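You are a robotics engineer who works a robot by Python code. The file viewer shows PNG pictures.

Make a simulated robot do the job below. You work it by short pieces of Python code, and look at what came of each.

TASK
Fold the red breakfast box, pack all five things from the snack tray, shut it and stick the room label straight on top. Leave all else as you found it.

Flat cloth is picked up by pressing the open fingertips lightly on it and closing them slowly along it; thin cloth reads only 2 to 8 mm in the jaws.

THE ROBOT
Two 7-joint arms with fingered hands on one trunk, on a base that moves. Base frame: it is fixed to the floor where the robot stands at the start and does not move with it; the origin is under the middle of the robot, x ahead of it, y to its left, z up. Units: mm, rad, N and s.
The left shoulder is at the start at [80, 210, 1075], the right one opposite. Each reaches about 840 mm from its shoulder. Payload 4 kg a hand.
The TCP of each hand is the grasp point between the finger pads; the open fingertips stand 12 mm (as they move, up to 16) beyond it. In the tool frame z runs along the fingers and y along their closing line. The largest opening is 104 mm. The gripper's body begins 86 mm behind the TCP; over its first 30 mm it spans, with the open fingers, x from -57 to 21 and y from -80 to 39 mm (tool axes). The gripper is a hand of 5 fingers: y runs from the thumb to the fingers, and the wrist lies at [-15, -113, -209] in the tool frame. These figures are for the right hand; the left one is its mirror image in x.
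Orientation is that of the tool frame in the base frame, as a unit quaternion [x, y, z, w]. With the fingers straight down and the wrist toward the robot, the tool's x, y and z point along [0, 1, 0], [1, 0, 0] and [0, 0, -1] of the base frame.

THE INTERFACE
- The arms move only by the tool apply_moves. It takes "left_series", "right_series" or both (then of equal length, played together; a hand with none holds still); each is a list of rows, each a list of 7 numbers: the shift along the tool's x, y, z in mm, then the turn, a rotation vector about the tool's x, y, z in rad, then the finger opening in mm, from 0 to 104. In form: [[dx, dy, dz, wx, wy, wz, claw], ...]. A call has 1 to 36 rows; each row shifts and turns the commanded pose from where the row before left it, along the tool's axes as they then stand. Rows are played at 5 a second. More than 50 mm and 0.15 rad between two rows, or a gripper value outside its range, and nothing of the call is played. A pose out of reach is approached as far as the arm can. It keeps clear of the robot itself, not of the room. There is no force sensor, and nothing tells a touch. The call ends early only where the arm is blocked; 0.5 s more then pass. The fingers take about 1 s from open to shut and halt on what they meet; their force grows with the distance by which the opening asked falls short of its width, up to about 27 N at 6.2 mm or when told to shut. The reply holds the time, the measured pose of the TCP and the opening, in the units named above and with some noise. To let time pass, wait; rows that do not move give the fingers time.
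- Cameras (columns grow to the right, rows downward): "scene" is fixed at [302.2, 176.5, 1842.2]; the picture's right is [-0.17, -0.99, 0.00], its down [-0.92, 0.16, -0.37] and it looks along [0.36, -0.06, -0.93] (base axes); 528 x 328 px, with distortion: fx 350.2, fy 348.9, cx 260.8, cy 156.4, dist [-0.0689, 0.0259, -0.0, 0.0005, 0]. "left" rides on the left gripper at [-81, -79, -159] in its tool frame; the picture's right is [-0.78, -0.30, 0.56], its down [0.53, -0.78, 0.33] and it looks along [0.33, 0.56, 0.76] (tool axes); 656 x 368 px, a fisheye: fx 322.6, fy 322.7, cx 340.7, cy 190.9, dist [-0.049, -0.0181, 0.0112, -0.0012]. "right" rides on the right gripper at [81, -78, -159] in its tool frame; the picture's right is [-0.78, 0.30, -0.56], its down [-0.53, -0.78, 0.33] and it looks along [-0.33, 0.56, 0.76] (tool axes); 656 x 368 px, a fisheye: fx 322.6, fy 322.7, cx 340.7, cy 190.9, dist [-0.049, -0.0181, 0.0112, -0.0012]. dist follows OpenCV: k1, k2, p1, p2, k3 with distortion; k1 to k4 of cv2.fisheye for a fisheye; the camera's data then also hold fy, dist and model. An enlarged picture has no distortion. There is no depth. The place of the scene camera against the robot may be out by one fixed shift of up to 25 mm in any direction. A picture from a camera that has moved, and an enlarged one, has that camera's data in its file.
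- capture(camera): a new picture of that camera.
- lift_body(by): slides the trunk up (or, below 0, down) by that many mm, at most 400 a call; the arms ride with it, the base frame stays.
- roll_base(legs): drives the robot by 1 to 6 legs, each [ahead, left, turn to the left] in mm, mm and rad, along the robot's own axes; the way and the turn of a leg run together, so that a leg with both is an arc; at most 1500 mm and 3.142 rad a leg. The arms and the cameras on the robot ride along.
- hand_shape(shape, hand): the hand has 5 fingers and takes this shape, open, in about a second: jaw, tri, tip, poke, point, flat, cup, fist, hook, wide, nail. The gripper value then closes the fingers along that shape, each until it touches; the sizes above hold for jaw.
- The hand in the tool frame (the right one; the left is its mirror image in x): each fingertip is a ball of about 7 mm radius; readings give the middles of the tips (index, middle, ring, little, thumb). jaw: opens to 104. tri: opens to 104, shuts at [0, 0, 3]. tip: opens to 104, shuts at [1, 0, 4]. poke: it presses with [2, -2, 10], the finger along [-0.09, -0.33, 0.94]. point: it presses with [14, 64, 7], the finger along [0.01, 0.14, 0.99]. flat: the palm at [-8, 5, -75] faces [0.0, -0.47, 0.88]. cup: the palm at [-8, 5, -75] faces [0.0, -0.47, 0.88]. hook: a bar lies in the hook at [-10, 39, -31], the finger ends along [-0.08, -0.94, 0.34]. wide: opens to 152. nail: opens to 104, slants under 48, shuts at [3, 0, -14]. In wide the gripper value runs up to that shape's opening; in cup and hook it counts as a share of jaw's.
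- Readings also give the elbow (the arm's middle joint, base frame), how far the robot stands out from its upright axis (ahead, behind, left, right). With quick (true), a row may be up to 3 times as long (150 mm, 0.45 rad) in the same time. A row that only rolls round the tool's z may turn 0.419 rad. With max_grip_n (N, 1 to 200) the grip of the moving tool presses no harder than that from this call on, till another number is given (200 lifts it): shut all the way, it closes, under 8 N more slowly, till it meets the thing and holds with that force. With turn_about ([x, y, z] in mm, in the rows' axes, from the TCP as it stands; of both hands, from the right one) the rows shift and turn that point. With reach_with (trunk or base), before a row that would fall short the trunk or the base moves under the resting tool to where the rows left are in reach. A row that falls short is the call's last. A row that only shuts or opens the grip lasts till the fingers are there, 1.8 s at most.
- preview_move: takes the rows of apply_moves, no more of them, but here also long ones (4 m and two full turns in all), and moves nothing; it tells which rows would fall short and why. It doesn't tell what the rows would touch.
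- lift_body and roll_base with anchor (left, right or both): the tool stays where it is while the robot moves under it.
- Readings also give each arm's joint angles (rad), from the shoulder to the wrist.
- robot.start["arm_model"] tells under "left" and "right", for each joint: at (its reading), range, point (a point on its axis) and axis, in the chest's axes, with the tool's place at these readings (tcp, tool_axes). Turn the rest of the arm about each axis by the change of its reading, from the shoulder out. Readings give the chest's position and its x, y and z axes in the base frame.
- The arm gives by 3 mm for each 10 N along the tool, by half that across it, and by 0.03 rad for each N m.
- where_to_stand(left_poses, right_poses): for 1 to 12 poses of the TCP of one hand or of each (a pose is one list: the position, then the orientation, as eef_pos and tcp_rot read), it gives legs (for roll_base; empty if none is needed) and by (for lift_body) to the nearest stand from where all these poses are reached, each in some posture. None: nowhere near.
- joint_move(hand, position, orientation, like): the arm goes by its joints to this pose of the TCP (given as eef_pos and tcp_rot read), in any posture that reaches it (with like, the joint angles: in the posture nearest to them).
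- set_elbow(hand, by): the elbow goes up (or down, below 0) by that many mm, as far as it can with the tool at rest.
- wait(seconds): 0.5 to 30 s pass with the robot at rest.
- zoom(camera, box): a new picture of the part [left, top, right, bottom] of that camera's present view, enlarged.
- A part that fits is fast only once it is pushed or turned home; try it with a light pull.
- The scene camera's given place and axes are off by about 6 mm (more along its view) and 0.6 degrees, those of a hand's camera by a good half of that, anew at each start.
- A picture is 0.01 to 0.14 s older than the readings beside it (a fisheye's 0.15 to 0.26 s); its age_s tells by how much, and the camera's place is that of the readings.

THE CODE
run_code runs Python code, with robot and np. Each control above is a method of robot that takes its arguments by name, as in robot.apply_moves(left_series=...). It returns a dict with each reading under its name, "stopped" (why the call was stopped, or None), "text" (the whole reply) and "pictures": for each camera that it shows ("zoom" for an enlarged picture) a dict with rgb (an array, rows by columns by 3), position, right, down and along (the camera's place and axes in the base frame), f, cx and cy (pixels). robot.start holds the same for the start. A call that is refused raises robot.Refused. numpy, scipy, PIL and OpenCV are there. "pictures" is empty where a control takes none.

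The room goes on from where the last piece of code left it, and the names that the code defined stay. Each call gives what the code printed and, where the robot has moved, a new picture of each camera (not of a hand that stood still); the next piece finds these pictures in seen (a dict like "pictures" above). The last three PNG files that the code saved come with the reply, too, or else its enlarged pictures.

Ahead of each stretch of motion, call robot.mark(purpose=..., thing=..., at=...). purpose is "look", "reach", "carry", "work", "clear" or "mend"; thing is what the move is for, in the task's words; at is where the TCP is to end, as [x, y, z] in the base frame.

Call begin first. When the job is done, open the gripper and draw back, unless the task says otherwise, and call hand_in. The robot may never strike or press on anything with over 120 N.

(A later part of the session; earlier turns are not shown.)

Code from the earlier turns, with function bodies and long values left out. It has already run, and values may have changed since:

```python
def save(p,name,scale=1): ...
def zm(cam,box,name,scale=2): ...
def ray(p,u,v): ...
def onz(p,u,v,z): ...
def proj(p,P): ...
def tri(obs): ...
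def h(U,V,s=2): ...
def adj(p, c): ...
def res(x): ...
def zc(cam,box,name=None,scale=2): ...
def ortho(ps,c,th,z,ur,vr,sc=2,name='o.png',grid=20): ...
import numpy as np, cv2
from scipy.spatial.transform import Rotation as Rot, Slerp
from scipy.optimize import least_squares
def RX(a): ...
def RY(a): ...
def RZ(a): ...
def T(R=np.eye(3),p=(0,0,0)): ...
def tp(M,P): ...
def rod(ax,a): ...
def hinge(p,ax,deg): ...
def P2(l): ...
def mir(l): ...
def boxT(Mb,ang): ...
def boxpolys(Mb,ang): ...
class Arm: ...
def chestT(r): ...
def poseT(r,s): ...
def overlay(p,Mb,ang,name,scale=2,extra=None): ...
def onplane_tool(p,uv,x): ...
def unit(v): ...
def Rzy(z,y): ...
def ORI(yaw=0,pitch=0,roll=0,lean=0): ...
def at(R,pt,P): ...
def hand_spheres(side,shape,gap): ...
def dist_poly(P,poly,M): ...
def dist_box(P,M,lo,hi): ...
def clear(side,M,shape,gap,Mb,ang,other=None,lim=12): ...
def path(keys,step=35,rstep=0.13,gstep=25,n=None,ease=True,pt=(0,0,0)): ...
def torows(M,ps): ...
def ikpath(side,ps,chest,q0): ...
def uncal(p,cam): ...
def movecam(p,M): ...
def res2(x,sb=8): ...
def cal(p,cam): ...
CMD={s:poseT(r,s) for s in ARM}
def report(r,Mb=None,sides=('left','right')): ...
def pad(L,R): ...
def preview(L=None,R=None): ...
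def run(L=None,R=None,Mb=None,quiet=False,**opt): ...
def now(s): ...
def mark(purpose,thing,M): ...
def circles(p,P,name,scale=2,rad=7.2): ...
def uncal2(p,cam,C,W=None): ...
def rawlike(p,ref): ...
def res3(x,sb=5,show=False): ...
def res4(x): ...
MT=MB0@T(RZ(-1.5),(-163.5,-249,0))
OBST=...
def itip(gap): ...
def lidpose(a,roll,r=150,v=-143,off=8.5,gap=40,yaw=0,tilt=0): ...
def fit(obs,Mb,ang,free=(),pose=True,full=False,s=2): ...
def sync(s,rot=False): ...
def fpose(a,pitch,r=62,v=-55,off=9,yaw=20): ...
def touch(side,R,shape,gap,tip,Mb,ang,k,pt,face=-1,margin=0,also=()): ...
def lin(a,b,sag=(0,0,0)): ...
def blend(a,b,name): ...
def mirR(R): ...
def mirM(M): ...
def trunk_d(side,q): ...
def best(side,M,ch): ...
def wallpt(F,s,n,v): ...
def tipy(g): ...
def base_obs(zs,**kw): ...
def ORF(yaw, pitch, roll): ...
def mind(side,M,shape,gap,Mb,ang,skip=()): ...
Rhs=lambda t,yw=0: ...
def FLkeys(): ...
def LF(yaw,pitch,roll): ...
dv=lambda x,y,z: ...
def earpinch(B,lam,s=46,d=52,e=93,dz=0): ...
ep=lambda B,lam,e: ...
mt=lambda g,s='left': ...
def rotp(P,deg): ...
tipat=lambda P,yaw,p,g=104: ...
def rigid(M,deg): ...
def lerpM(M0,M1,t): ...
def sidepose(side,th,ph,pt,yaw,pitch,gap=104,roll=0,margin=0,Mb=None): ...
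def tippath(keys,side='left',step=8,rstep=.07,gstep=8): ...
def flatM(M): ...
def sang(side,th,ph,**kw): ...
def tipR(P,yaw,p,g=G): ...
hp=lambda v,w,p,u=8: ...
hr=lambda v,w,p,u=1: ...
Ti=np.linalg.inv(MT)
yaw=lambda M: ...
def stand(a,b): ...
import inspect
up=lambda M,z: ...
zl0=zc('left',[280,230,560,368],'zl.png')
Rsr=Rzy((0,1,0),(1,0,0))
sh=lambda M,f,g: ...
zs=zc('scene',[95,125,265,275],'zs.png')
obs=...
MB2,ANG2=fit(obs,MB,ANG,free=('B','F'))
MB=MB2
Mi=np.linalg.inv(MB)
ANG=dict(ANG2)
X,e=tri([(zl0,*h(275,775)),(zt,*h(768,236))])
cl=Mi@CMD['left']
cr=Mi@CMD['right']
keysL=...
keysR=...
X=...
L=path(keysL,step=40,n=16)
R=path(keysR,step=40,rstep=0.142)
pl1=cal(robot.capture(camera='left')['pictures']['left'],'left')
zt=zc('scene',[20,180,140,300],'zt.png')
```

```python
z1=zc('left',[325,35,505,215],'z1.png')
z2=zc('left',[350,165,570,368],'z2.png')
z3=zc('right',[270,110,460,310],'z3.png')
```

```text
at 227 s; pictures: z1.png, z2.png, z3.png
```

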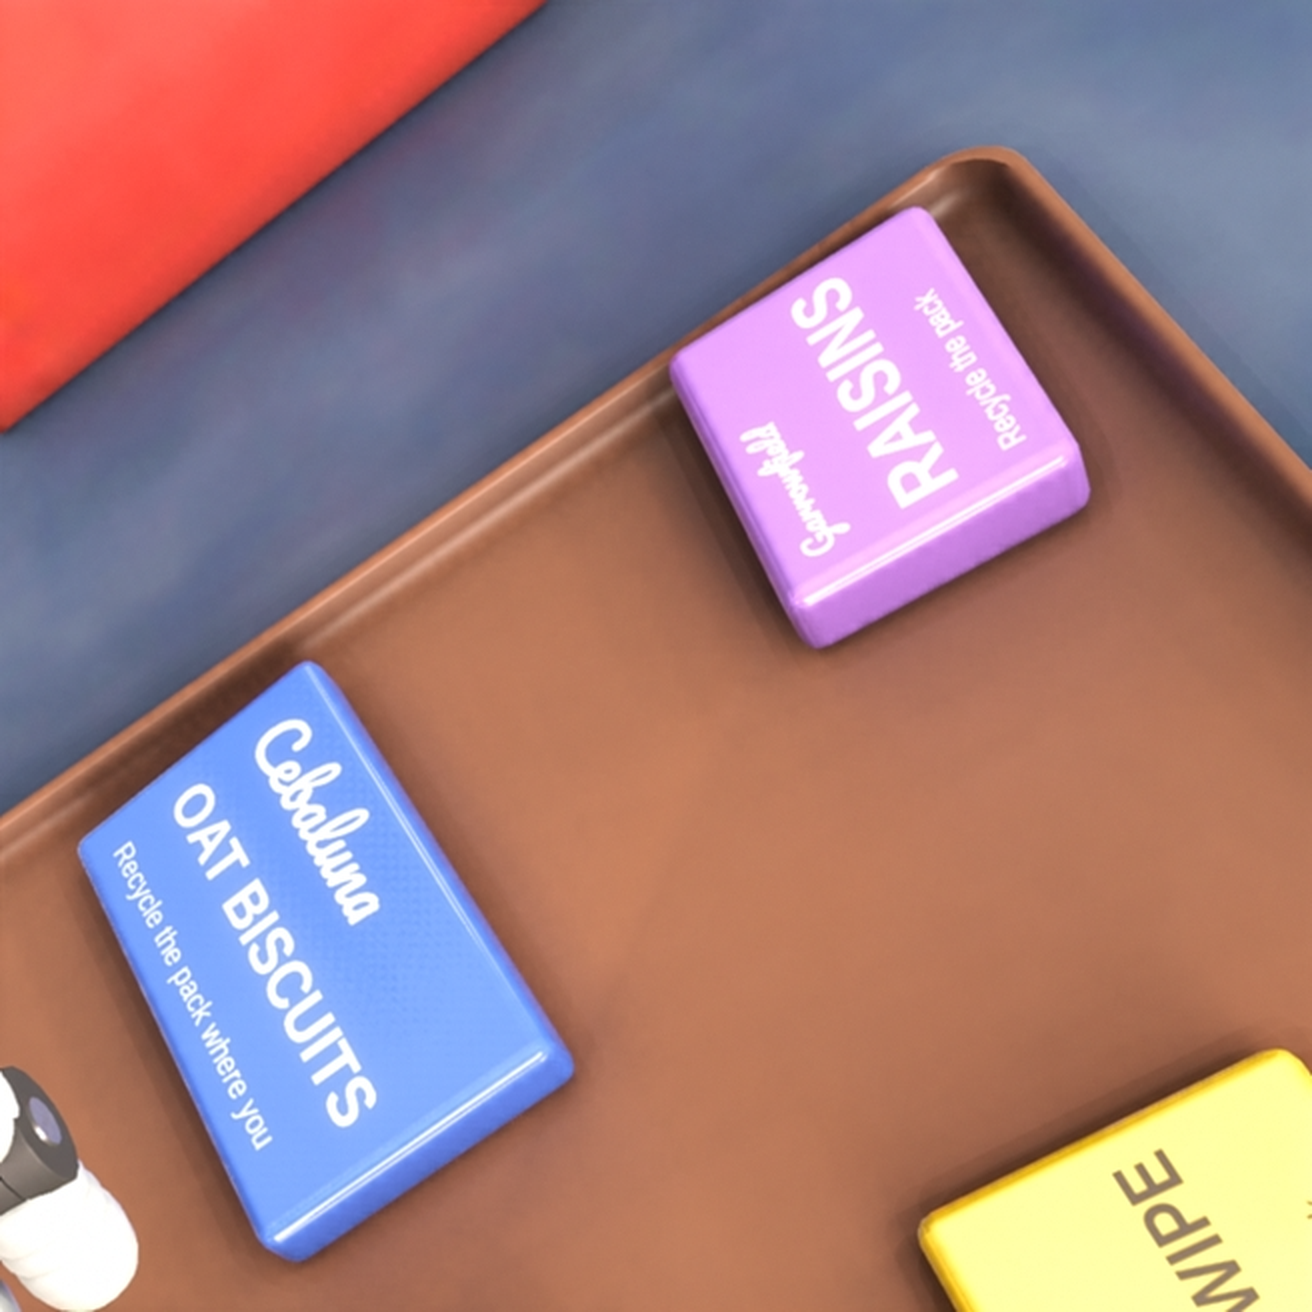

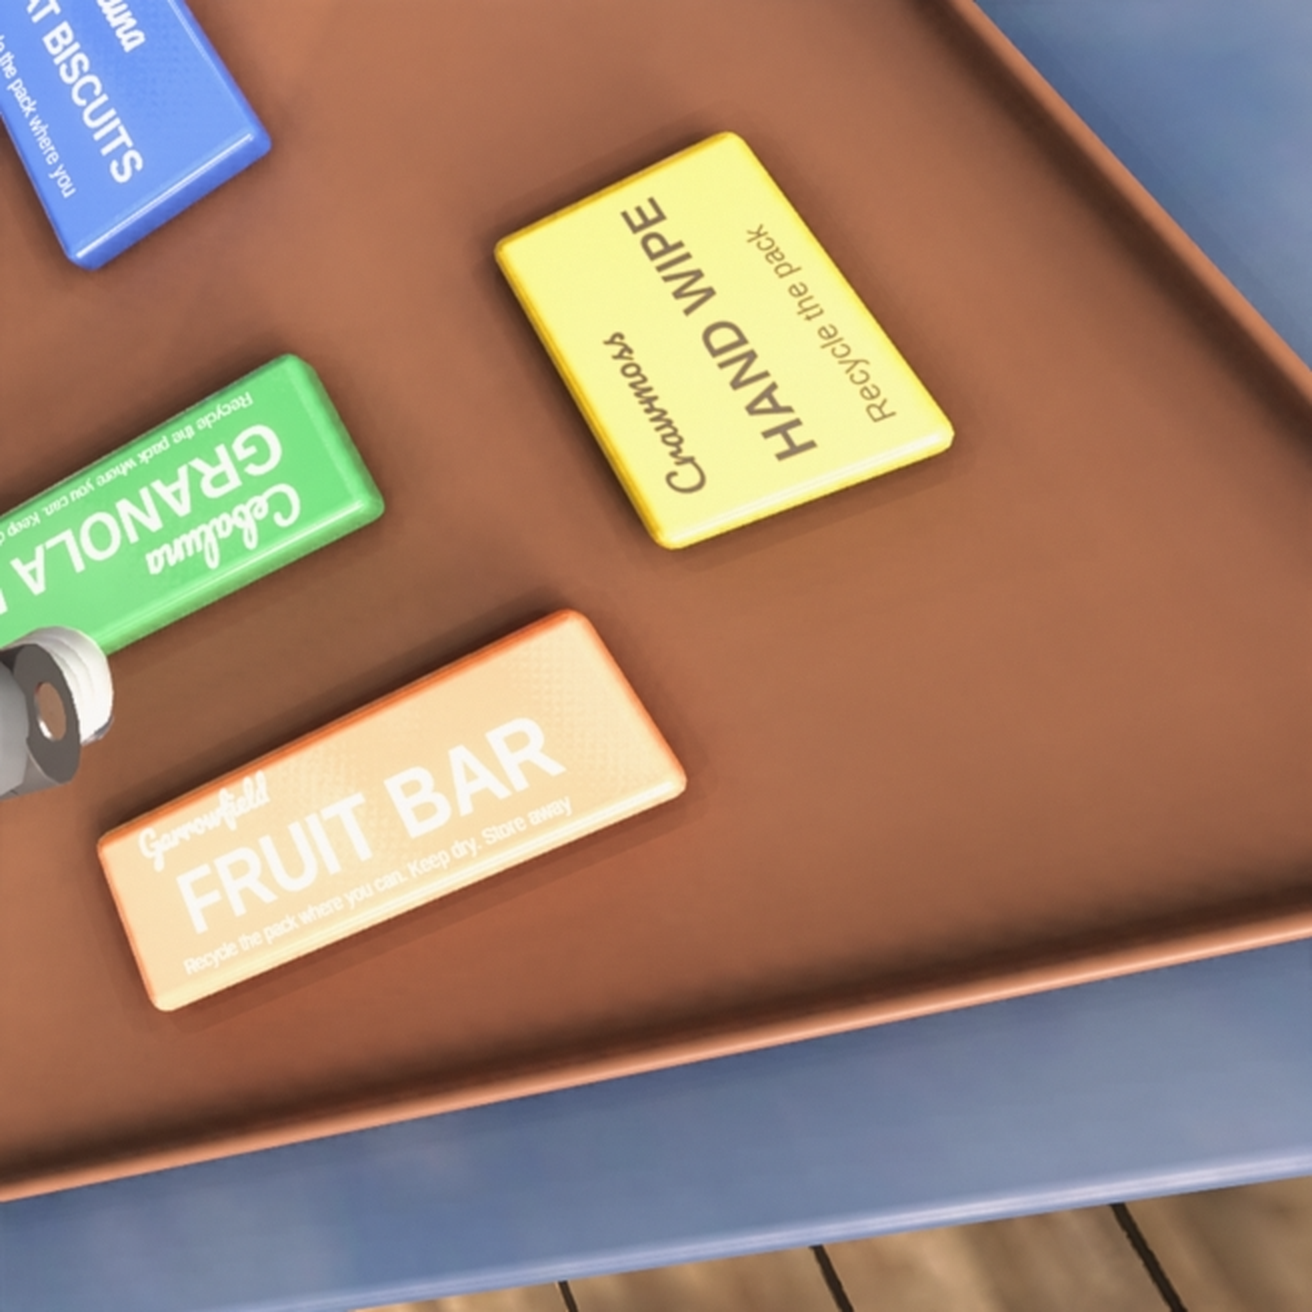

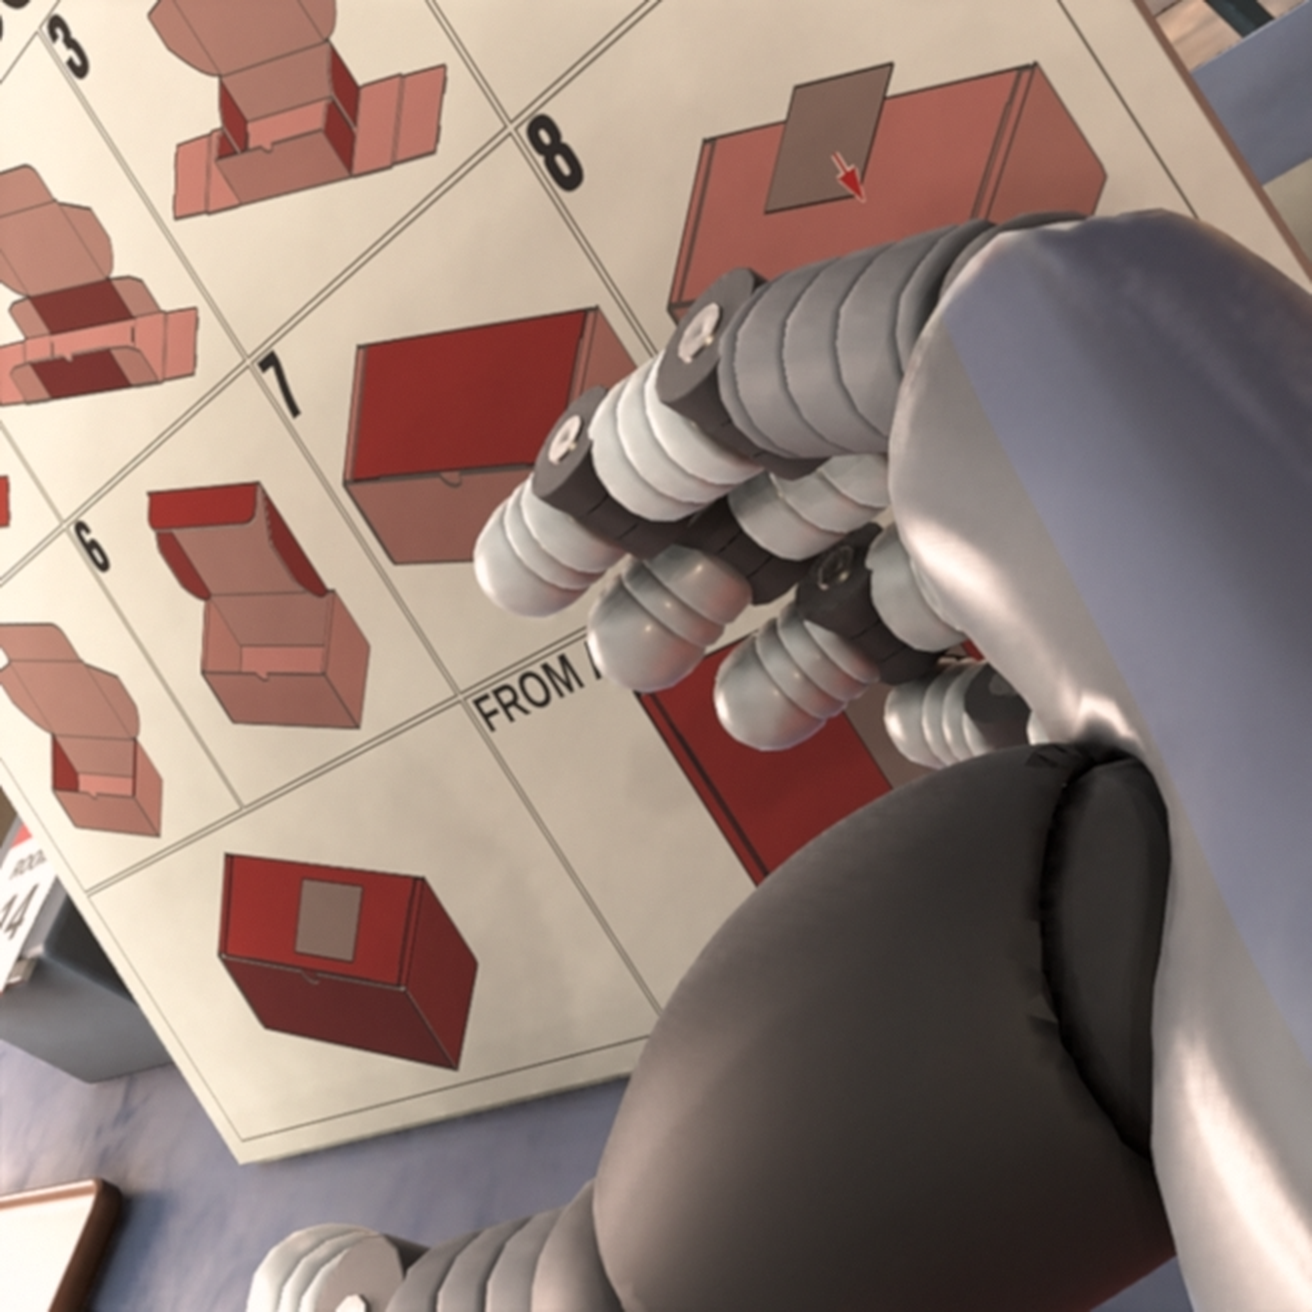

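```python
def mask(p,seed,s=2,tol=12,smin=45):
    im=np.asarray(p['rgb']).astype(np.uint8);hsv=cv2.cvtColor(im,cv2.COLOR_RGB2HSV).astype(int)
    return hsv
def seg(p,kind):
    hsv=cv2.cvtColor(np.asarray(p['rgb']).astype(np.uint8),cv2.COLOR_RGB2HSV).astype(int);H,S,V=hsv[...,0],hsv[...,1],hsv[...,2]
    m={'rais':(H>128)&(H<160)&(S>50)&(V>110),'bisc':(H>100)&(H<122)&(S>105)&(V>160),'gran':(H>50)&(H<80)&(S>60)&(V>110),
       'wipe':(H>20)&(H<36)&(S>60)&(V>170),'fruit':(H>5)&(H<22)&(V>212)}[kind].astype(np.uint8)
    m=cv2.morphologyEx(m,cv2.MORPH_CLOSE,np.ones((7,7),np.uint8))
    n,lab,st,_=cv2.connectedComponentsWithStats(m);k=1+np.argmax(st[1:,4])
    ys,xs=np.nonzero(lab==k);return cv2.convexHull(np.c_[xs,ys].astype(np.int32))[:,0,:].astype(float)
IT0={'fruit':[207,1177,5.5,101,29,12],'gran':[242,1121,4.5,116,34,16],'bisc':[204,1011,5,52,86,16],'wipe':[122,1125,0,45,58,10],'rais':[98,988,-3,40,53,18]}
def cub(x,z0,r=2.0):
    a,b,ya,Lx,Ly,H=x
    c=np.array([[i*(Lx/2-r),j*(Ly/2-r),z0+(r if k<0 else H-r)] for i in(-1,1) for j in(-1,1) for k in(-1,1)])
    return tp(MT@T(RZ(ya),(a,b,0)),c)
DIRS=np.array([[np.cos(t),np.sin(t)] for t in np.linspace(0,2*np.pi,48,endpoint=False)])
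views={'z1':z1,'z2':z2,'zl0':zl0,'zt':zt}
use={'rais':['z1','zl0','zt'],'bisc':['z1','zt'],'wipe':['z2','zt'],'fruit':['z2'],'gran':[]}
HULL={(k,v):seg(views[v],k) for k in use for v in use[k]}
names=[k for k in use if use[k]]
def res(x):
    z0=x[0];o=[(z0-3)/3*.5];off={'zt':np.r_[x[1:3],0],'zl0':np.r_[x[3:5],0]}
    o+=list(x[1:5]*.3)
    for i,k in enumerate(names):
        xi=x[5+6*i:11+6*i]
        for v in use[k]:
            p=views[v];P=cub(xi,z0)+off.get(v,0);uv=proj(p,P);dist=np.linalg.norm(P-p['position'],axis=1)
            sup=(uv@DIRS.T+(2.0*p['f']/dist)[:,None]).max(0);ob=(HULL[k,v]@DIRS.T).max(0)+.5
            o+=list((sup-ob)*dist.mean()/p['f']*(.5 if v=='zt' else 1))
        o.append((xi[5]-IT0[k][5])*.1)
    return np.array(o)
x0=np.r_[3,0,0,0,0,np.concatenate([IT0[k] for k in names])];so=least_squares(res,x0,loss='soft_l1',f_scale=.7)
print(so.x[:5].round(1),np.abs(so.fun).mean())
IT={k:so.x[5+6*i:11+6*i] for i,k in enumerate(names)}
for k in IT: print(k,IT[k].round(1))
for z in (15,20):
    print('gran',z,[tp(Ti,onz(z2,*h(*q),780+z)).round(1).tolist() for q in ((290,352),(372,512),(0,515),(110,640))])
print('gran zt',[tp(Ti,onz(zt,*h(*q),780+18)).round(1).tolist() for q in ((438,367),(497,347))])
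print('rim',[tp(Ti,tri([(z1,*h(985,152)),(zl0,*h(815,445))])[0]).round(1)])
```

```text
[ 9.5 -3.6 -5.5 -1.7 -3.1] 0.2647318574262776
rais [100.7 992.8  -4.7  39.6  54.1  12. ]
bisc [ 205.4 1017.9    6.2   50.4   86.8   10.2]
wipe [1.2490e+02 1.1311e+03 3.0000e-01 4.4200e+01 5.7700e+01 8.7000e+00]
fruit [ 208.7 1182.7    6.1   96.7   29.1   10.4]
gran 15 [[189.1, 1103.2, 15.0], [186.9, 1137.2, 15.0], [261.5, 1108.1, 15.0], [244.8, 1140.7, 15.0]]
gran 20 [[187.9, 1105.1, 20.0], [185.7, 1138.4, 20.0], [258.7, 1109.9, 20.0], [242.3, 1141.8, 20.0]]
gran zt [[180.8, 1132.8, 18.0], [181.7, 1100.9, 18.0]]
rim [array([ 67.1, 955.7,   9.3])]
at 227 s; pictures: none, as the robot has not moved
```

```python
for zf in (2,4,6):
    f=lambda y:res(np.r_[zf,y])
    s2=least_squares(f,x0[1:],loss='soft_l1',f_scale=.7)
    print(zf,s2.x[:4].round(1),round(s2.cost,1))
    for i,k in enumerate(names): print('   ',k,s2.x[4+6*i:10+6*i].round(1).tolist())
print(so.cost)
z4=zc('right',[215,280,305,368],'z4.png')
z5=zc('left',[340,0,460,100],'z5.png')
```

```text
2 [-2.9  1.3 -0.3  1.6] 42.2
    rais [99.8, 987.4, -4.6, 40.4, 55.3, 14.0]
    bisc [206.8, 1013.8, 5.9, 51.3, 86.8, 13.2]
    wipe [124.6, 1128.7, 0.2, 45.7, 60.1, 6.8]
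    fruit [211.1, 1182.5, 6.1, 99.8, 29.9, 10.6]
4 [-3.1 -0.5 -0.7  0.3] 32.7
    rais [100.1, 988.9, -4.7, 40.2, 54.9, 13.5]
    bisc [206.4, 1014.9, 6.0, 51.0, 86.8, 12.3]
    wipe [124.7, 1129.4, 0.2, 45.3, 59.4, 7.2]
    fruit [210.5, 1182.5, 6.1, 99.0, 29.7, 10.5]
6 [-3.3 -2.3 -1.1 -1. ] 25.8
    rais [100.3, 990.4, -4.7, 39.9, 54.6, 13.0]
    bisc [206.1, 1016.0, 6.1, 50.8, 86.8, 11.5]
    wipe [124.8, 1130.0, 0.2, 44.9, 58.8, 7.7]
    fruit [209.8, 1182.6, 6.1, 98.1, 29.5, 10.5]
20.987963896316288
at 227 s; pictures: z4.png, z5.png
```

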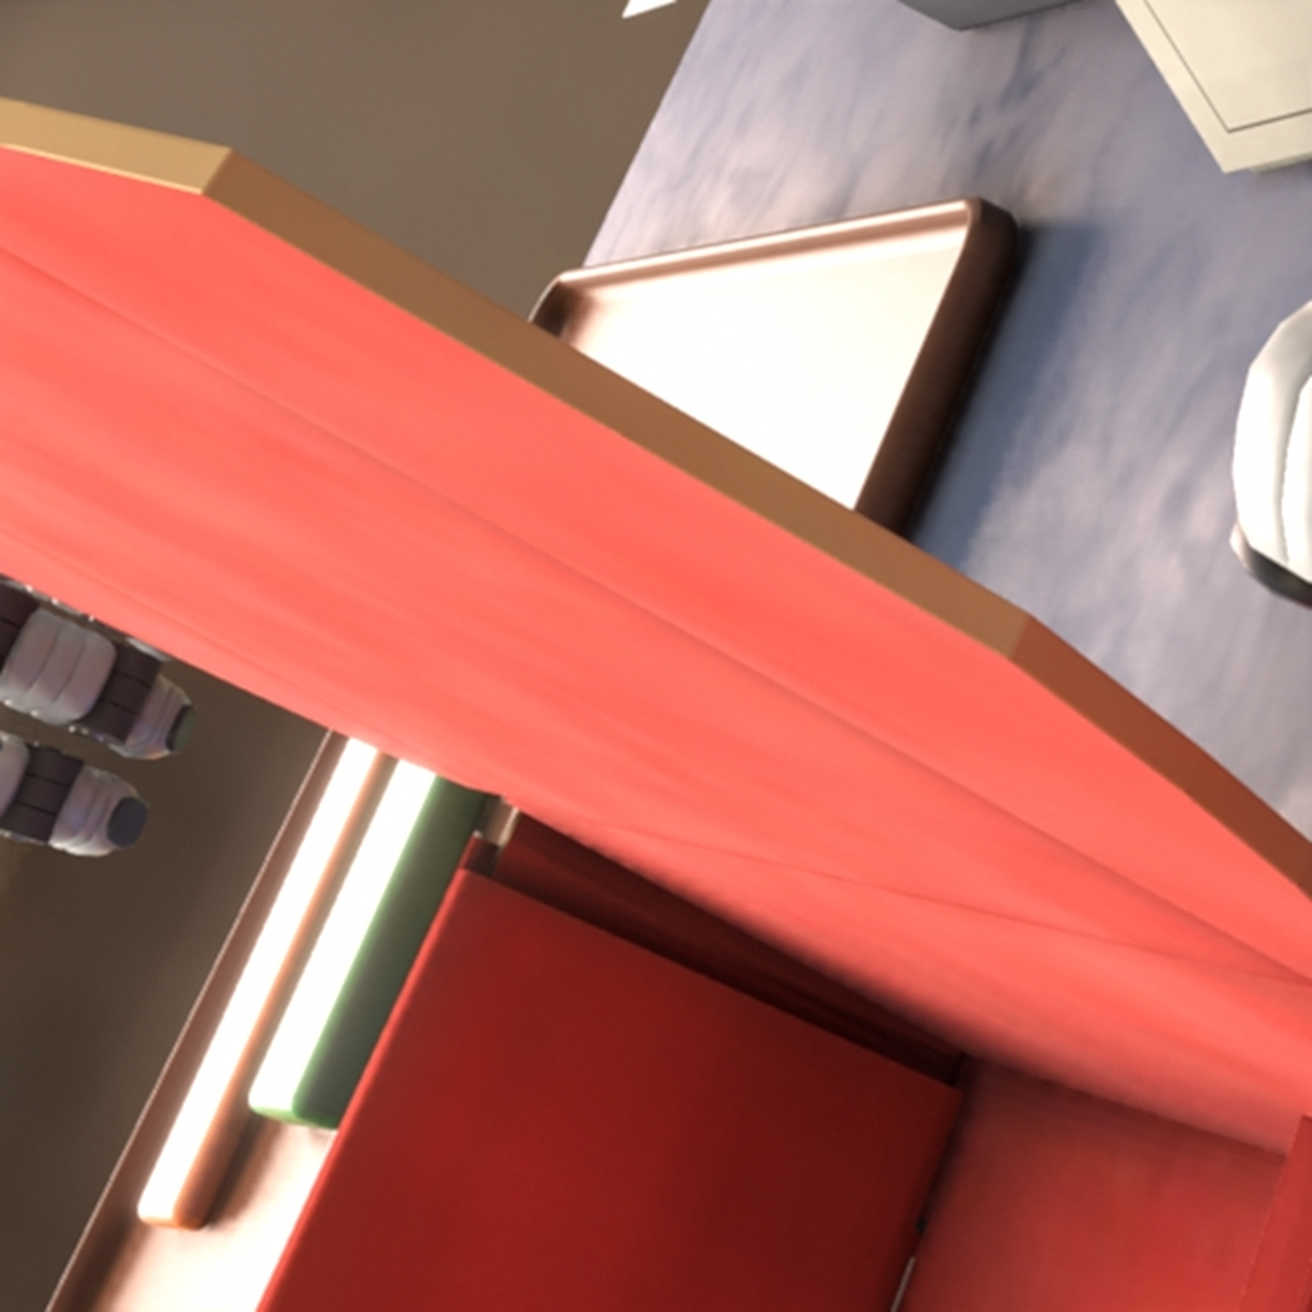

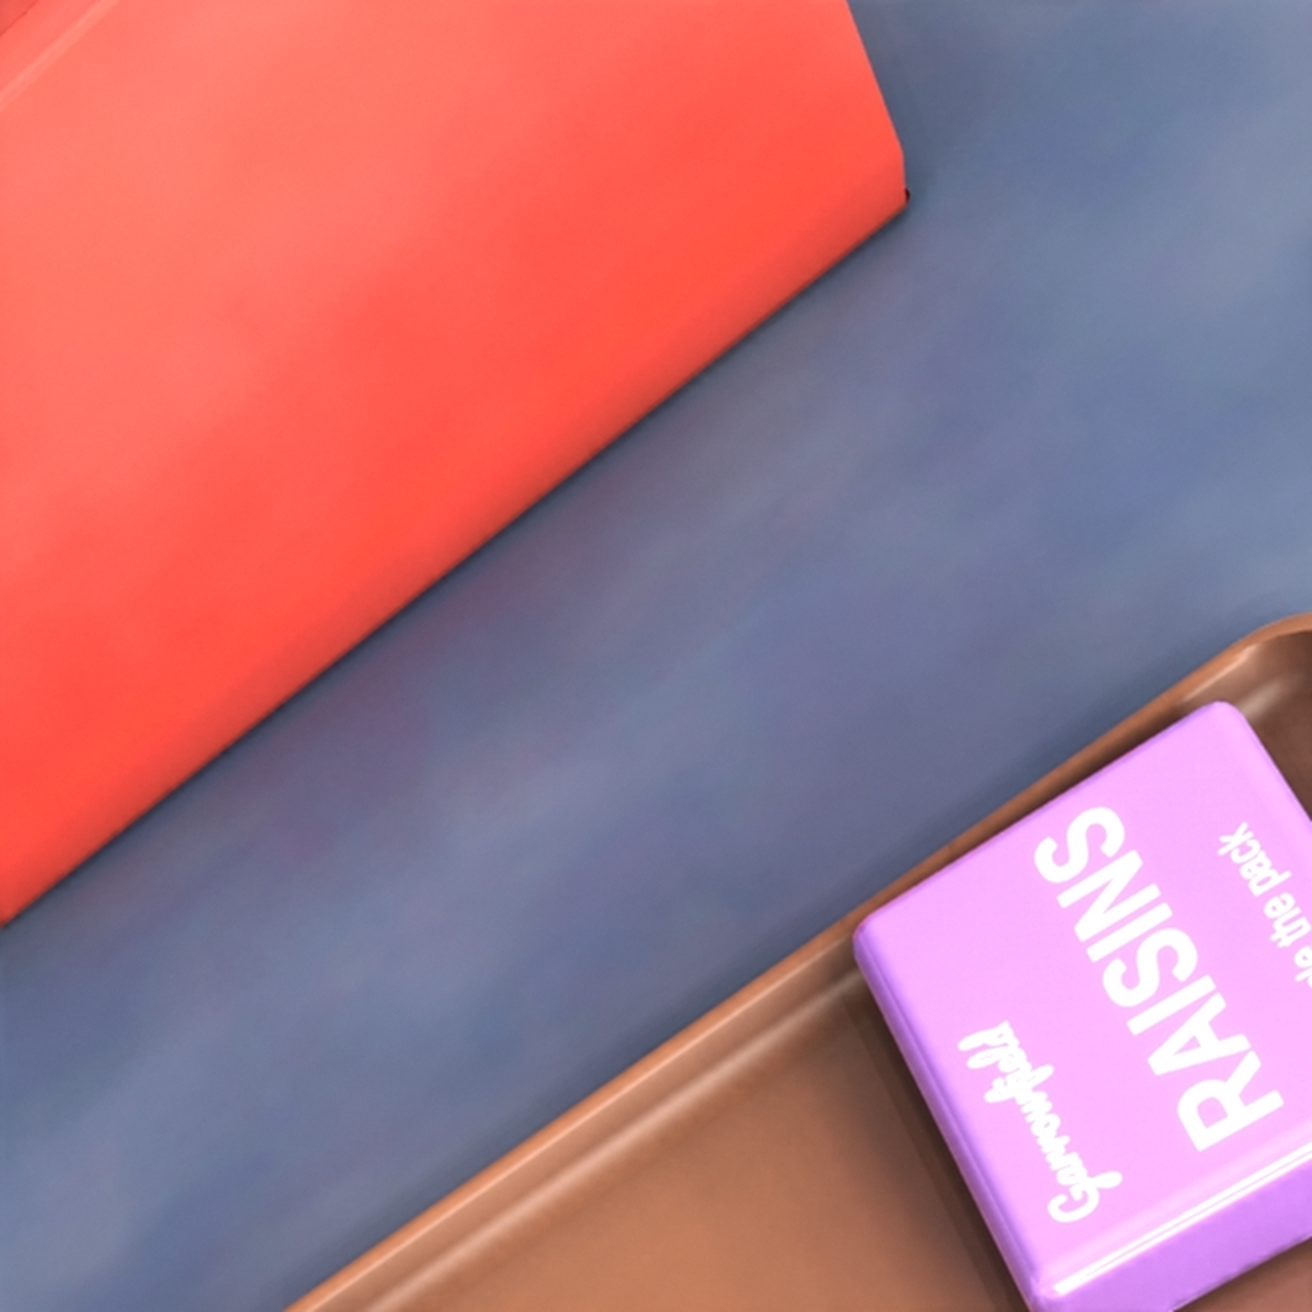

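```python
for nm,a,b in (('granR',(290,355),(297,1121)),('granL',(372,510),(251,1105)),('fruitR',(577,613),(180,1225)),('fruitL',(683,778),(139,1212))):
    X,e=tri([(z2,*h(*a)),(z4,*h(*b))]);print(nm,tp(Ti,X).round(1),e)
def onplane(p,uv,M,ax,val):
    o,d=ray(p,*h(*uv));Q=np.linalg.inv(M);o=tp(Q,o);d=Q[:3,:3]@d;return o+d*(val-o[ax])/d[ax]
print('gran side',onplane(z4,(297,1121),MT,1,1103).round(1),onplane(z4,(335,1130),MT,1,1103).round(1))
print('fruit side',onplane(z4,(180,1225),MT,1,1163).round(1),onplane(z4,(205,1222),MT,1,1163).round(1))
b0=onplane(z4,(960,408),MT,2,0);print('tray foot',b0.round(1),'rim',onplane(z4,(905,385),MT,1,b0[1]).round(1))
print('box corner from left',onplane(z5,(907,203),MB,2,0).round(1),onplane(z5,(3,925),MB,2,0).round(1))
```

```text
granR [ 186.3 1103.4   14.3] [3.2, 3.2]
granL [ 184.4 1136.7   14.5] [2.4, 2.4]
fruitR [ 160.9 1163.3    9.5] [2.5, 2.5]
fruitL [ 158.4 1189.9   11.2] [1.8, 1.8]
gran side [ 183.2 1103.    13.7] [ 183.9 1103.     5.9]
fruit side [ 158.4 1163.     9.2] [ 160.2 1163.     4.7]
tray foot [323.3 953.    0. ] rim [322.8 953.   11.8]
box corner from left [-76.6 125.2   0. ] [ 61.1 126.3  -0. ]
at 227 s; pictures: none, as the robot has not moved
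```

```python
s2=least_squares(lambda y:res(np.r_[3.5,y]),x0[1:],loss='soft_l1',f_scale=.7)
IT={k:s2.x[4+6*i:10+6*i] for i,k in enumerate(names)};IT['gran']=np.array([243,1124.3,4.5,115,33.4,13])
Pg=MT@T(ORI(-85.5,0),(238,1123.6,15))
L=path([now('left'),(up(Pg,32),46),(up(Pg,8),45),(Pg,45)],step=22)
for M,g in L: print(tp(Ti,M[:3,3]).round(1),round(g))
preview(L=L)
mark('reach','granola bar',Pg)
r=run(L=L,Mb=MT)
z=zc('left',[290,200,470,368],'z1.png')
```

```text
[ 229.5 1121.3   76.7] 54
[ 236.3 1123.1   59.7] 49
[ 238.  1123.6   42.2] 46
[ 238.  1123.6   24. ] 45
[ 238.  1123.6   15. ] 45
5 rows: every row is in reach
left fingertips at the last pose, as now bent (base frame): [[576.0, 688.0, 791.0], [593.0, 691.0, 791.0], [610.0, 694.0, 795.0], [625.0, 695.0, 807.0], [567.0, 758.0, 792.0]]
left tcp [ 236.9 1123.7   15.2] err [-1.1  0.1  0.2] [-0.002 -0.004 -0.003] gap 44.6 q [ 0.63  1.3  -0.86  0.44  1.46 -1.71 -1.73]
    tips tool [[-6.8, 28.8, 4.2], [11.8, 29.8, 4.7], [28.7, 29.4, -0.7], [42.7, 32.6, -11.9], [-0.2, -29.9, 3.0]] 
    tips [[232.4, 1094.5, 11.0], [251.0, 1094.9, 10.6], [267.8, 1096.6, 16.1], [281.9, 1094.5, 27.3], [234.5, 1153.5, 12.1]]
t 228.8 stopped None chest [33.0, 304.0, 1077.7]
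at 229 s; pictures: scene, left, z1.png
```

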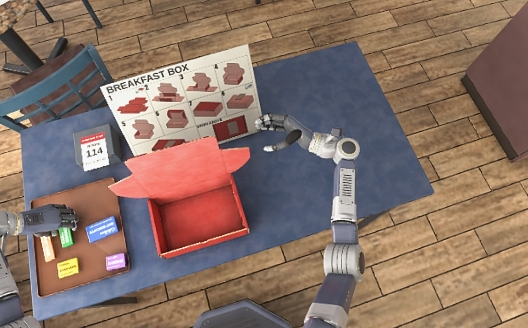

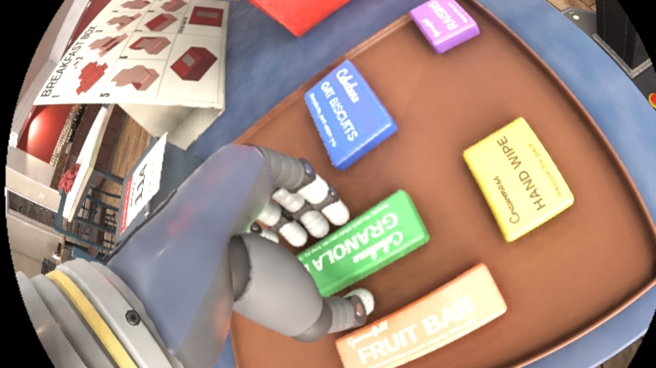

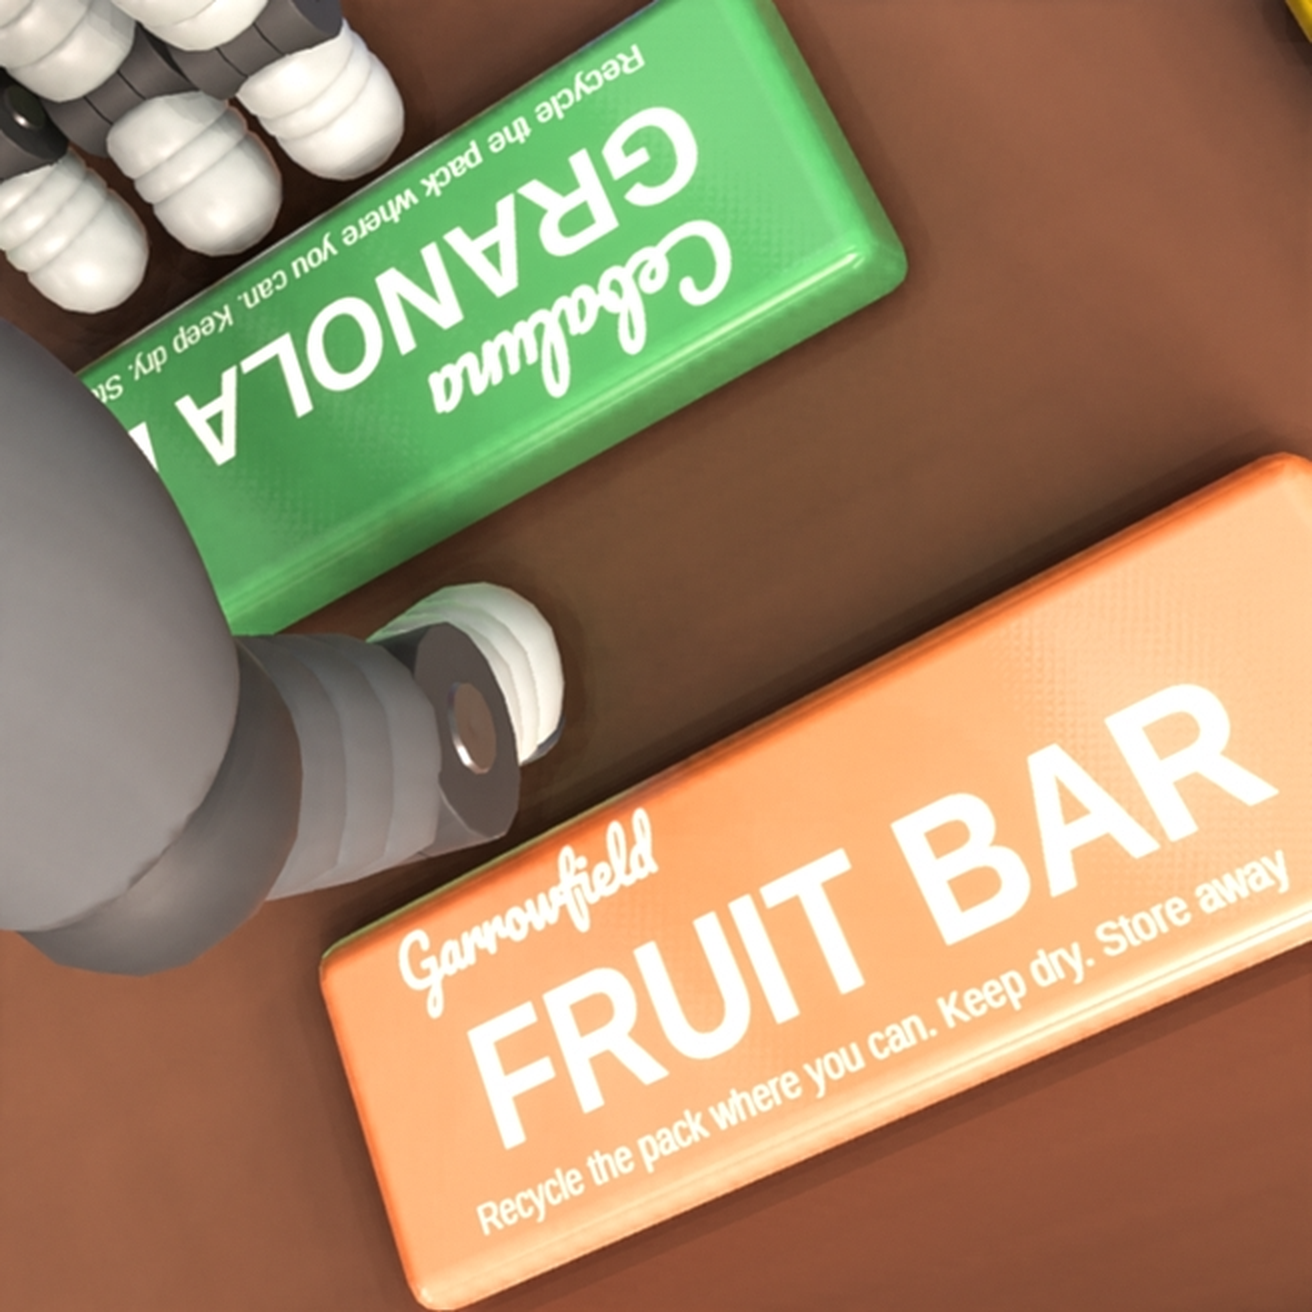

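```python
zlabA=zc('left',[100,115,215,255],'z2.png')
z1b=zc('left',[295,0,495,180]);z2b=zc('left',[440,100,600,255])
r=run(L=[(CMD['left'],0)],Mb=MT,max_grip_n=10)
mark('carry','granola bar',MB@T(p=(0,58,15)))
L=path([now('left'),(up(Pg,10),0),(up(Pg,35),0)],step=14)
r=run(L=L,Mb=MT)
z=zc('left',[290,180,470,368],'z1.png')
```

```text
left tcp [ 236.5 1123.7   16.2] err [-1.5  0.1  1.2] [ 0.004 -0.002 -0.003] gap 34.0 q [ 0.63  1.3  -0.86  0.44  1.46 -1.71 -1.73]
    tips tool [[-5.7, 23.8, 4.9], [10.7, 22.2, 2.9], [28.3, 22.4, -0.1], [43.5, 25.1, -12.1], [1.2, -26.4, 2.6]] 
    tips [[232.7, 1099.5, 11.2], [248.9, 1102.4, 13.2], [266.5, 1103.5, 16.3], [281.8, 1101.9, 28.3], [235.7, 1150.1, 13.7]]
t 229.5 stopped None chest [32.9, 304.1, 1077.6]
left tcp [ 235.6 1123.8   49.4] err [-2.4  0.2 -0.6] [-0.002 -0.004 -0.003] gap 26.8 q [ 0.65  1.36 -0.89  0.49  1.52 -1.76 -1.66]
    tips tool [[-6.1, 21.1, 3.3], [10.8, 19.2, 4.3], [27.4, 17.3, 1.7], [42.9, 16.4, -12.6], [-1.6, -24.5, 2.6]] 
    tips [[231.2, 1102.3, 46.1], [247.9, 1105.5, 45.2], [264.3, 1108.6, 47.8], [279.6, 1110.7, 62.2], [232.2, 1148.1, 46.7]]
t 230.7 stopped None chest [33.1, 304.3, 1073.8]
at 231 s; pictures: scene, left, z2.png, z1.png
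```

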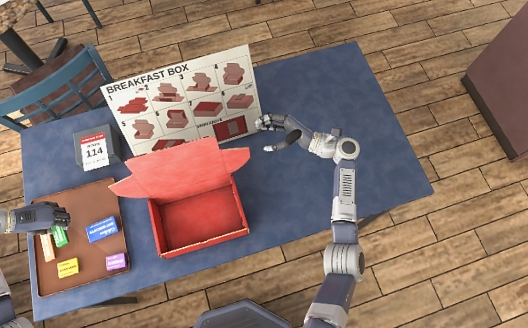

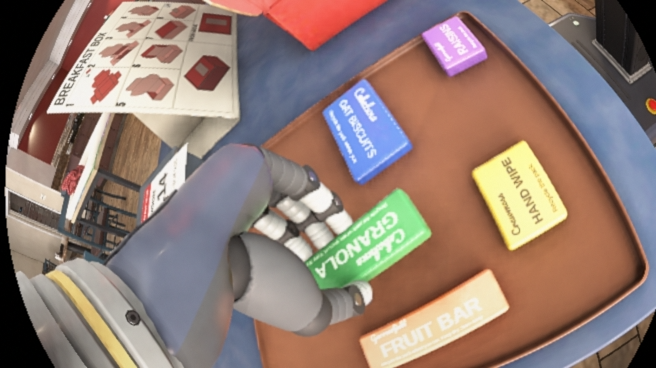

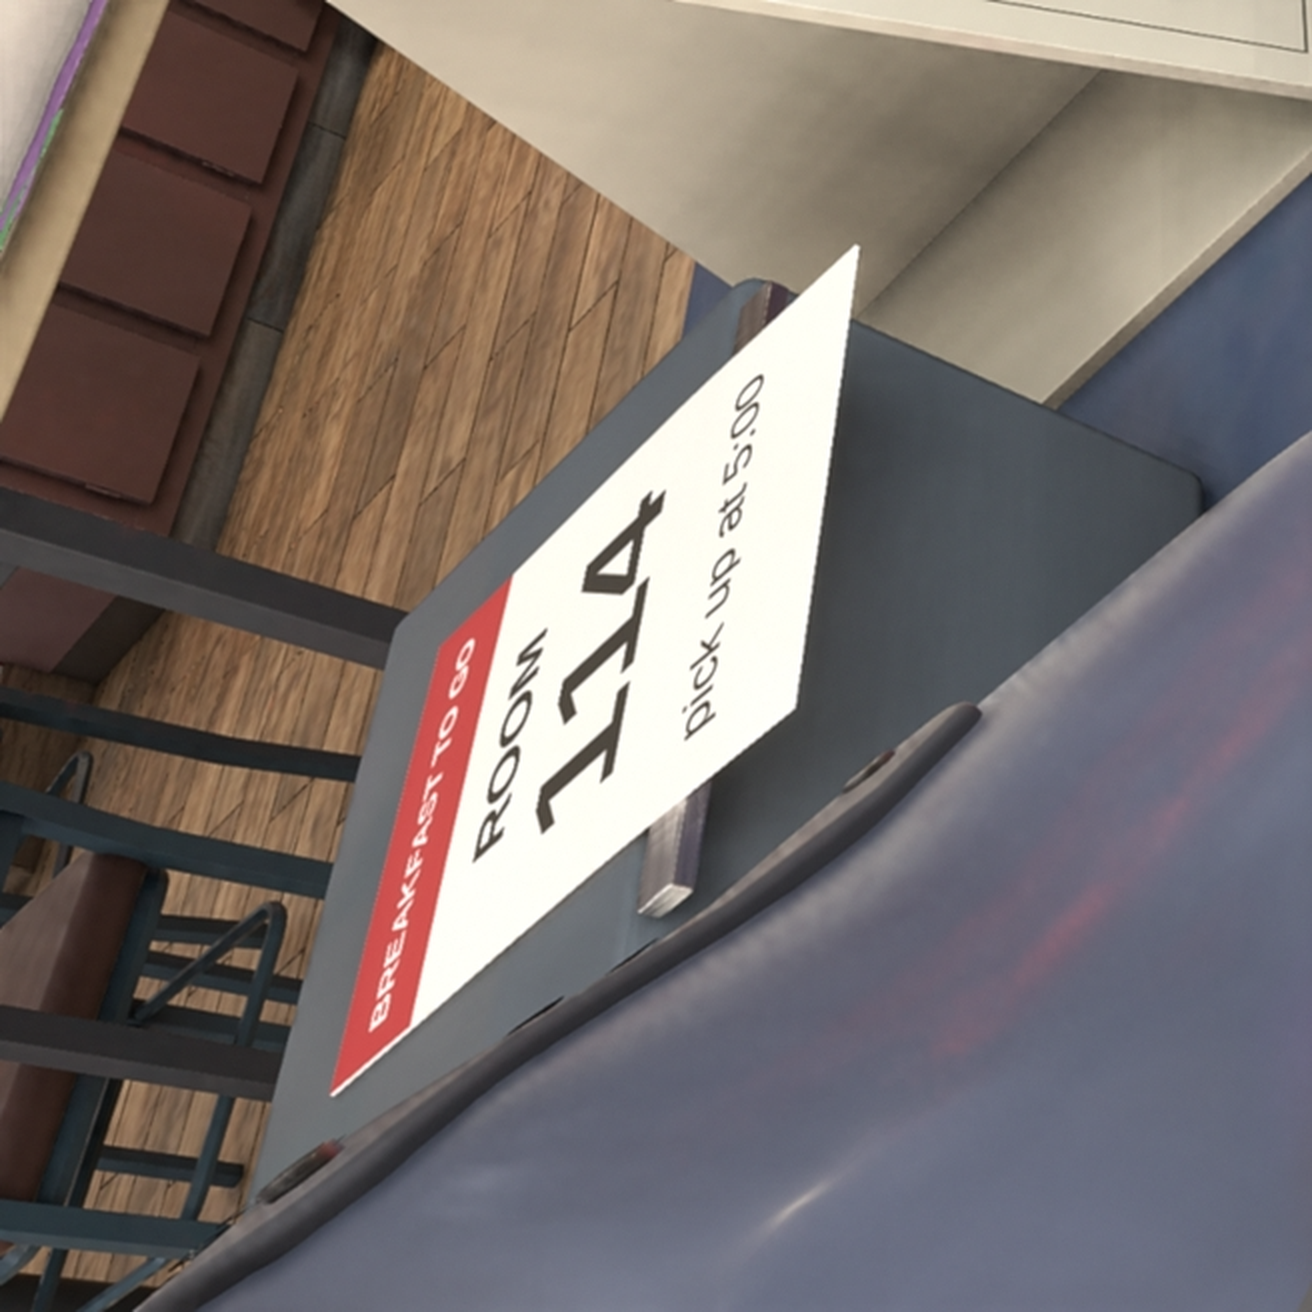

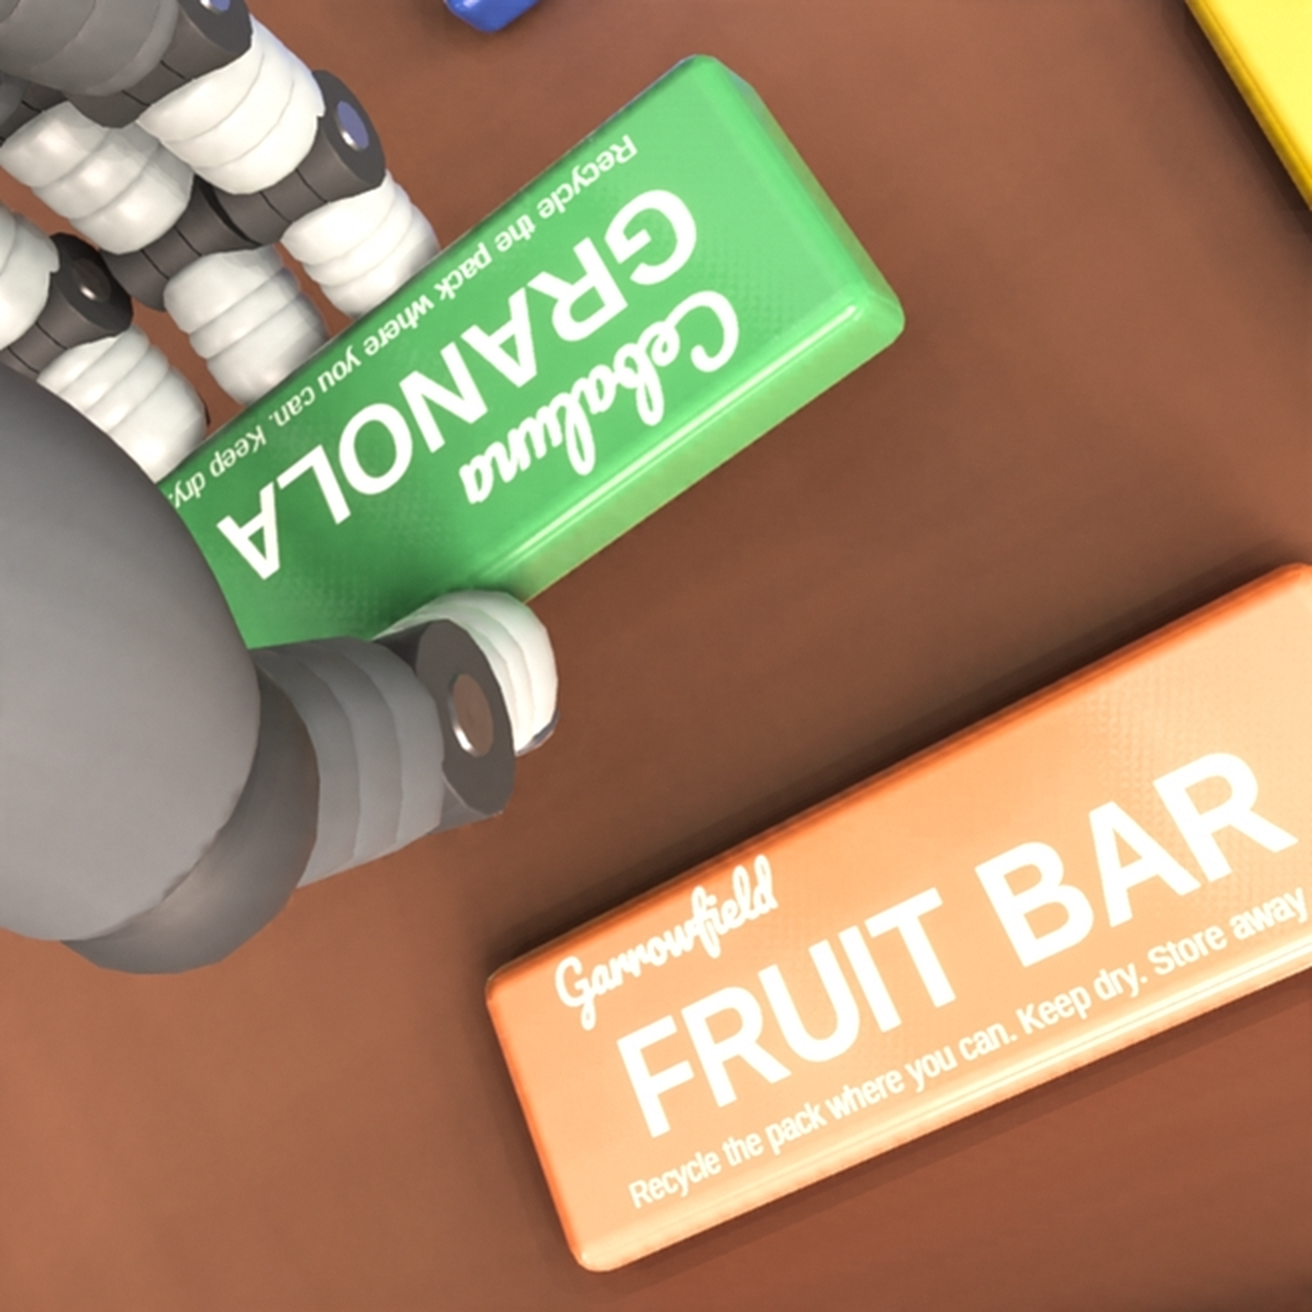

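```python
def bp(ya,u,v,w,p=0): return MB@T(ORI(ya,p),(u,v,w))
for v in (45,55,62,70): print(v,clear('left',bp(-95,-2,v,15),'jaw',44,MB,ANG,lim=16))
Pp=bp(-95,-2,58,15)
keys=[now('left'),(bp(-86,62,370,92),0),(bp(-89,8,260,122),0),(bp(-93,-6,140,126),0),(bp(-95,-3,68,108),0),(bp(-95,-2,58,60),0),(Pp,0)]
L=path(keys,step=40)
for M,g in L: print(tp(Mi,M[:3,3]).round(0),clear('left',M,'jaw',30,MB,ANG,lim=14))
preview(L=L)
```

```text
45 [('base', 'mtip', 0.8), ('table', 'mtip', 3.8)]
55 [('base', 'mtip', 0.8), ('table', 'mtip', 3.8)]
62 [('base', 'mtip', 0.8), ('eBL', 't1', 15.2), ('eFL', 't1', 14.3), ('sL', 't0', 11.0), ('iL', 't1', 10.5), ('table', 'mtip', 3.8)]
70 [('base', 'mtip', 0.8), ('eBL', 't1', 7.7), ('eFL', 't1', 6.5), ('oL', 't1', 9.0), ('sL', 't0', 3.1), ('iL', 't1', 2.5), ('table', 'mtip', 3.8)]
[ 82. 393.  67.] []
[ 62. 371.  92.] []
[ 42. 341. 105.] []
[ 22. 306. 116.] []
[  9. 268. 121.] []
[  4. 229. 124.] []
[ -0. 189. 125.] []
[ -5. 150. 126.] []
[ -6. 107. 123.] []
[ -3.  70. 110.] []
[-2. 59. 76.] []
[-2. 58. 35.] []
[-2. 58. 15.] [('base', 'mtip', 0.8), ('table', 'mtip', 3.8)]
13 rows: every row is in reach
left fingertips at the last pose, as now bent (base frame): [[518.0, 350.0, 791.0], [535.0, 352.0, 791.0], [552.0, 354.0, 794.0], [566.0, 355.0, 807.0], [521.0, 395.0, 792.0]]
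at 231 s; pictures: scene
```

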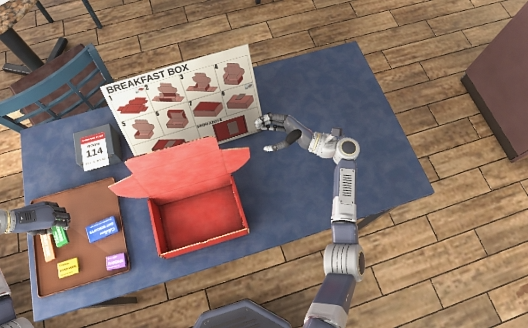

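```python
Pp=bp(-95,-2,61,16)
keys=[now('left'),(bp(-86,62,370,92),0),(bp(-89,8,260,122),0),(bp(-93,-6,140,126),0),(bp(-95,-3,70,108),0),(bp(-95,-2,61,60),0),(bp(-95,-2,61,28),0,25),(Pp,0,10)]
L=path(keys,step=40)
print([tp(Mi,M[:3,3]).round(0).tolist() for M,g in L])
mark('carry','granola bar',Pp)
r=run(L=L,Mb=MB)
zs=zc('scene',[95,125,265,275],'zs.png')
```

```text
[[82.0, 393.0, 66.0], [64.0, 372.0, 90.0], [45.0, 345.0, 104.0], [26.0, 312.0, 114.0], [11.0, 276.0, 121.0], [6.0, 240.0, 123.0], [1.0, 202.0, 125.0], [-3.0, 164.0, 126.0], [-7.0, 126.0, 125.0], [-4.0, 84.0, 116.0], [-3.0, 66.0, 96.0], [-2.0, 61.0, 56.0], [-2.0, 61.0, 32.0], [-2.0, 61.0, 19.0], [-2.0, 61.0, 16.0]]
left tcp [-3.2 61.4 15.9] err [-1.2  0.4 -0.1] [-0.    -0.002  0.001] gap 28.1 q [ 0.37  1.04 -1.07  1.3   1.42 -1.44 -0.92]
    tips tool [[-5.9, 20.1, 4.9], [10.8, 19.2, 4.3], [27.7, 17.0, 0.1], [42.9, 16.4, -12.6], [0.4, -24.0, 2.7]] 
    tips [[-10.8, 41.9, 11.0], [6.0, 41.3, 11.6], [23.0, 42.1, 15.9], [38.1, 41.4, 28.6], [-0.7, 85.3, 13.2]]
t 234.4 stopped None chest [33.0, 303.5, 1075.2]
at 234 s; pictures: scene, left, zs.png
```

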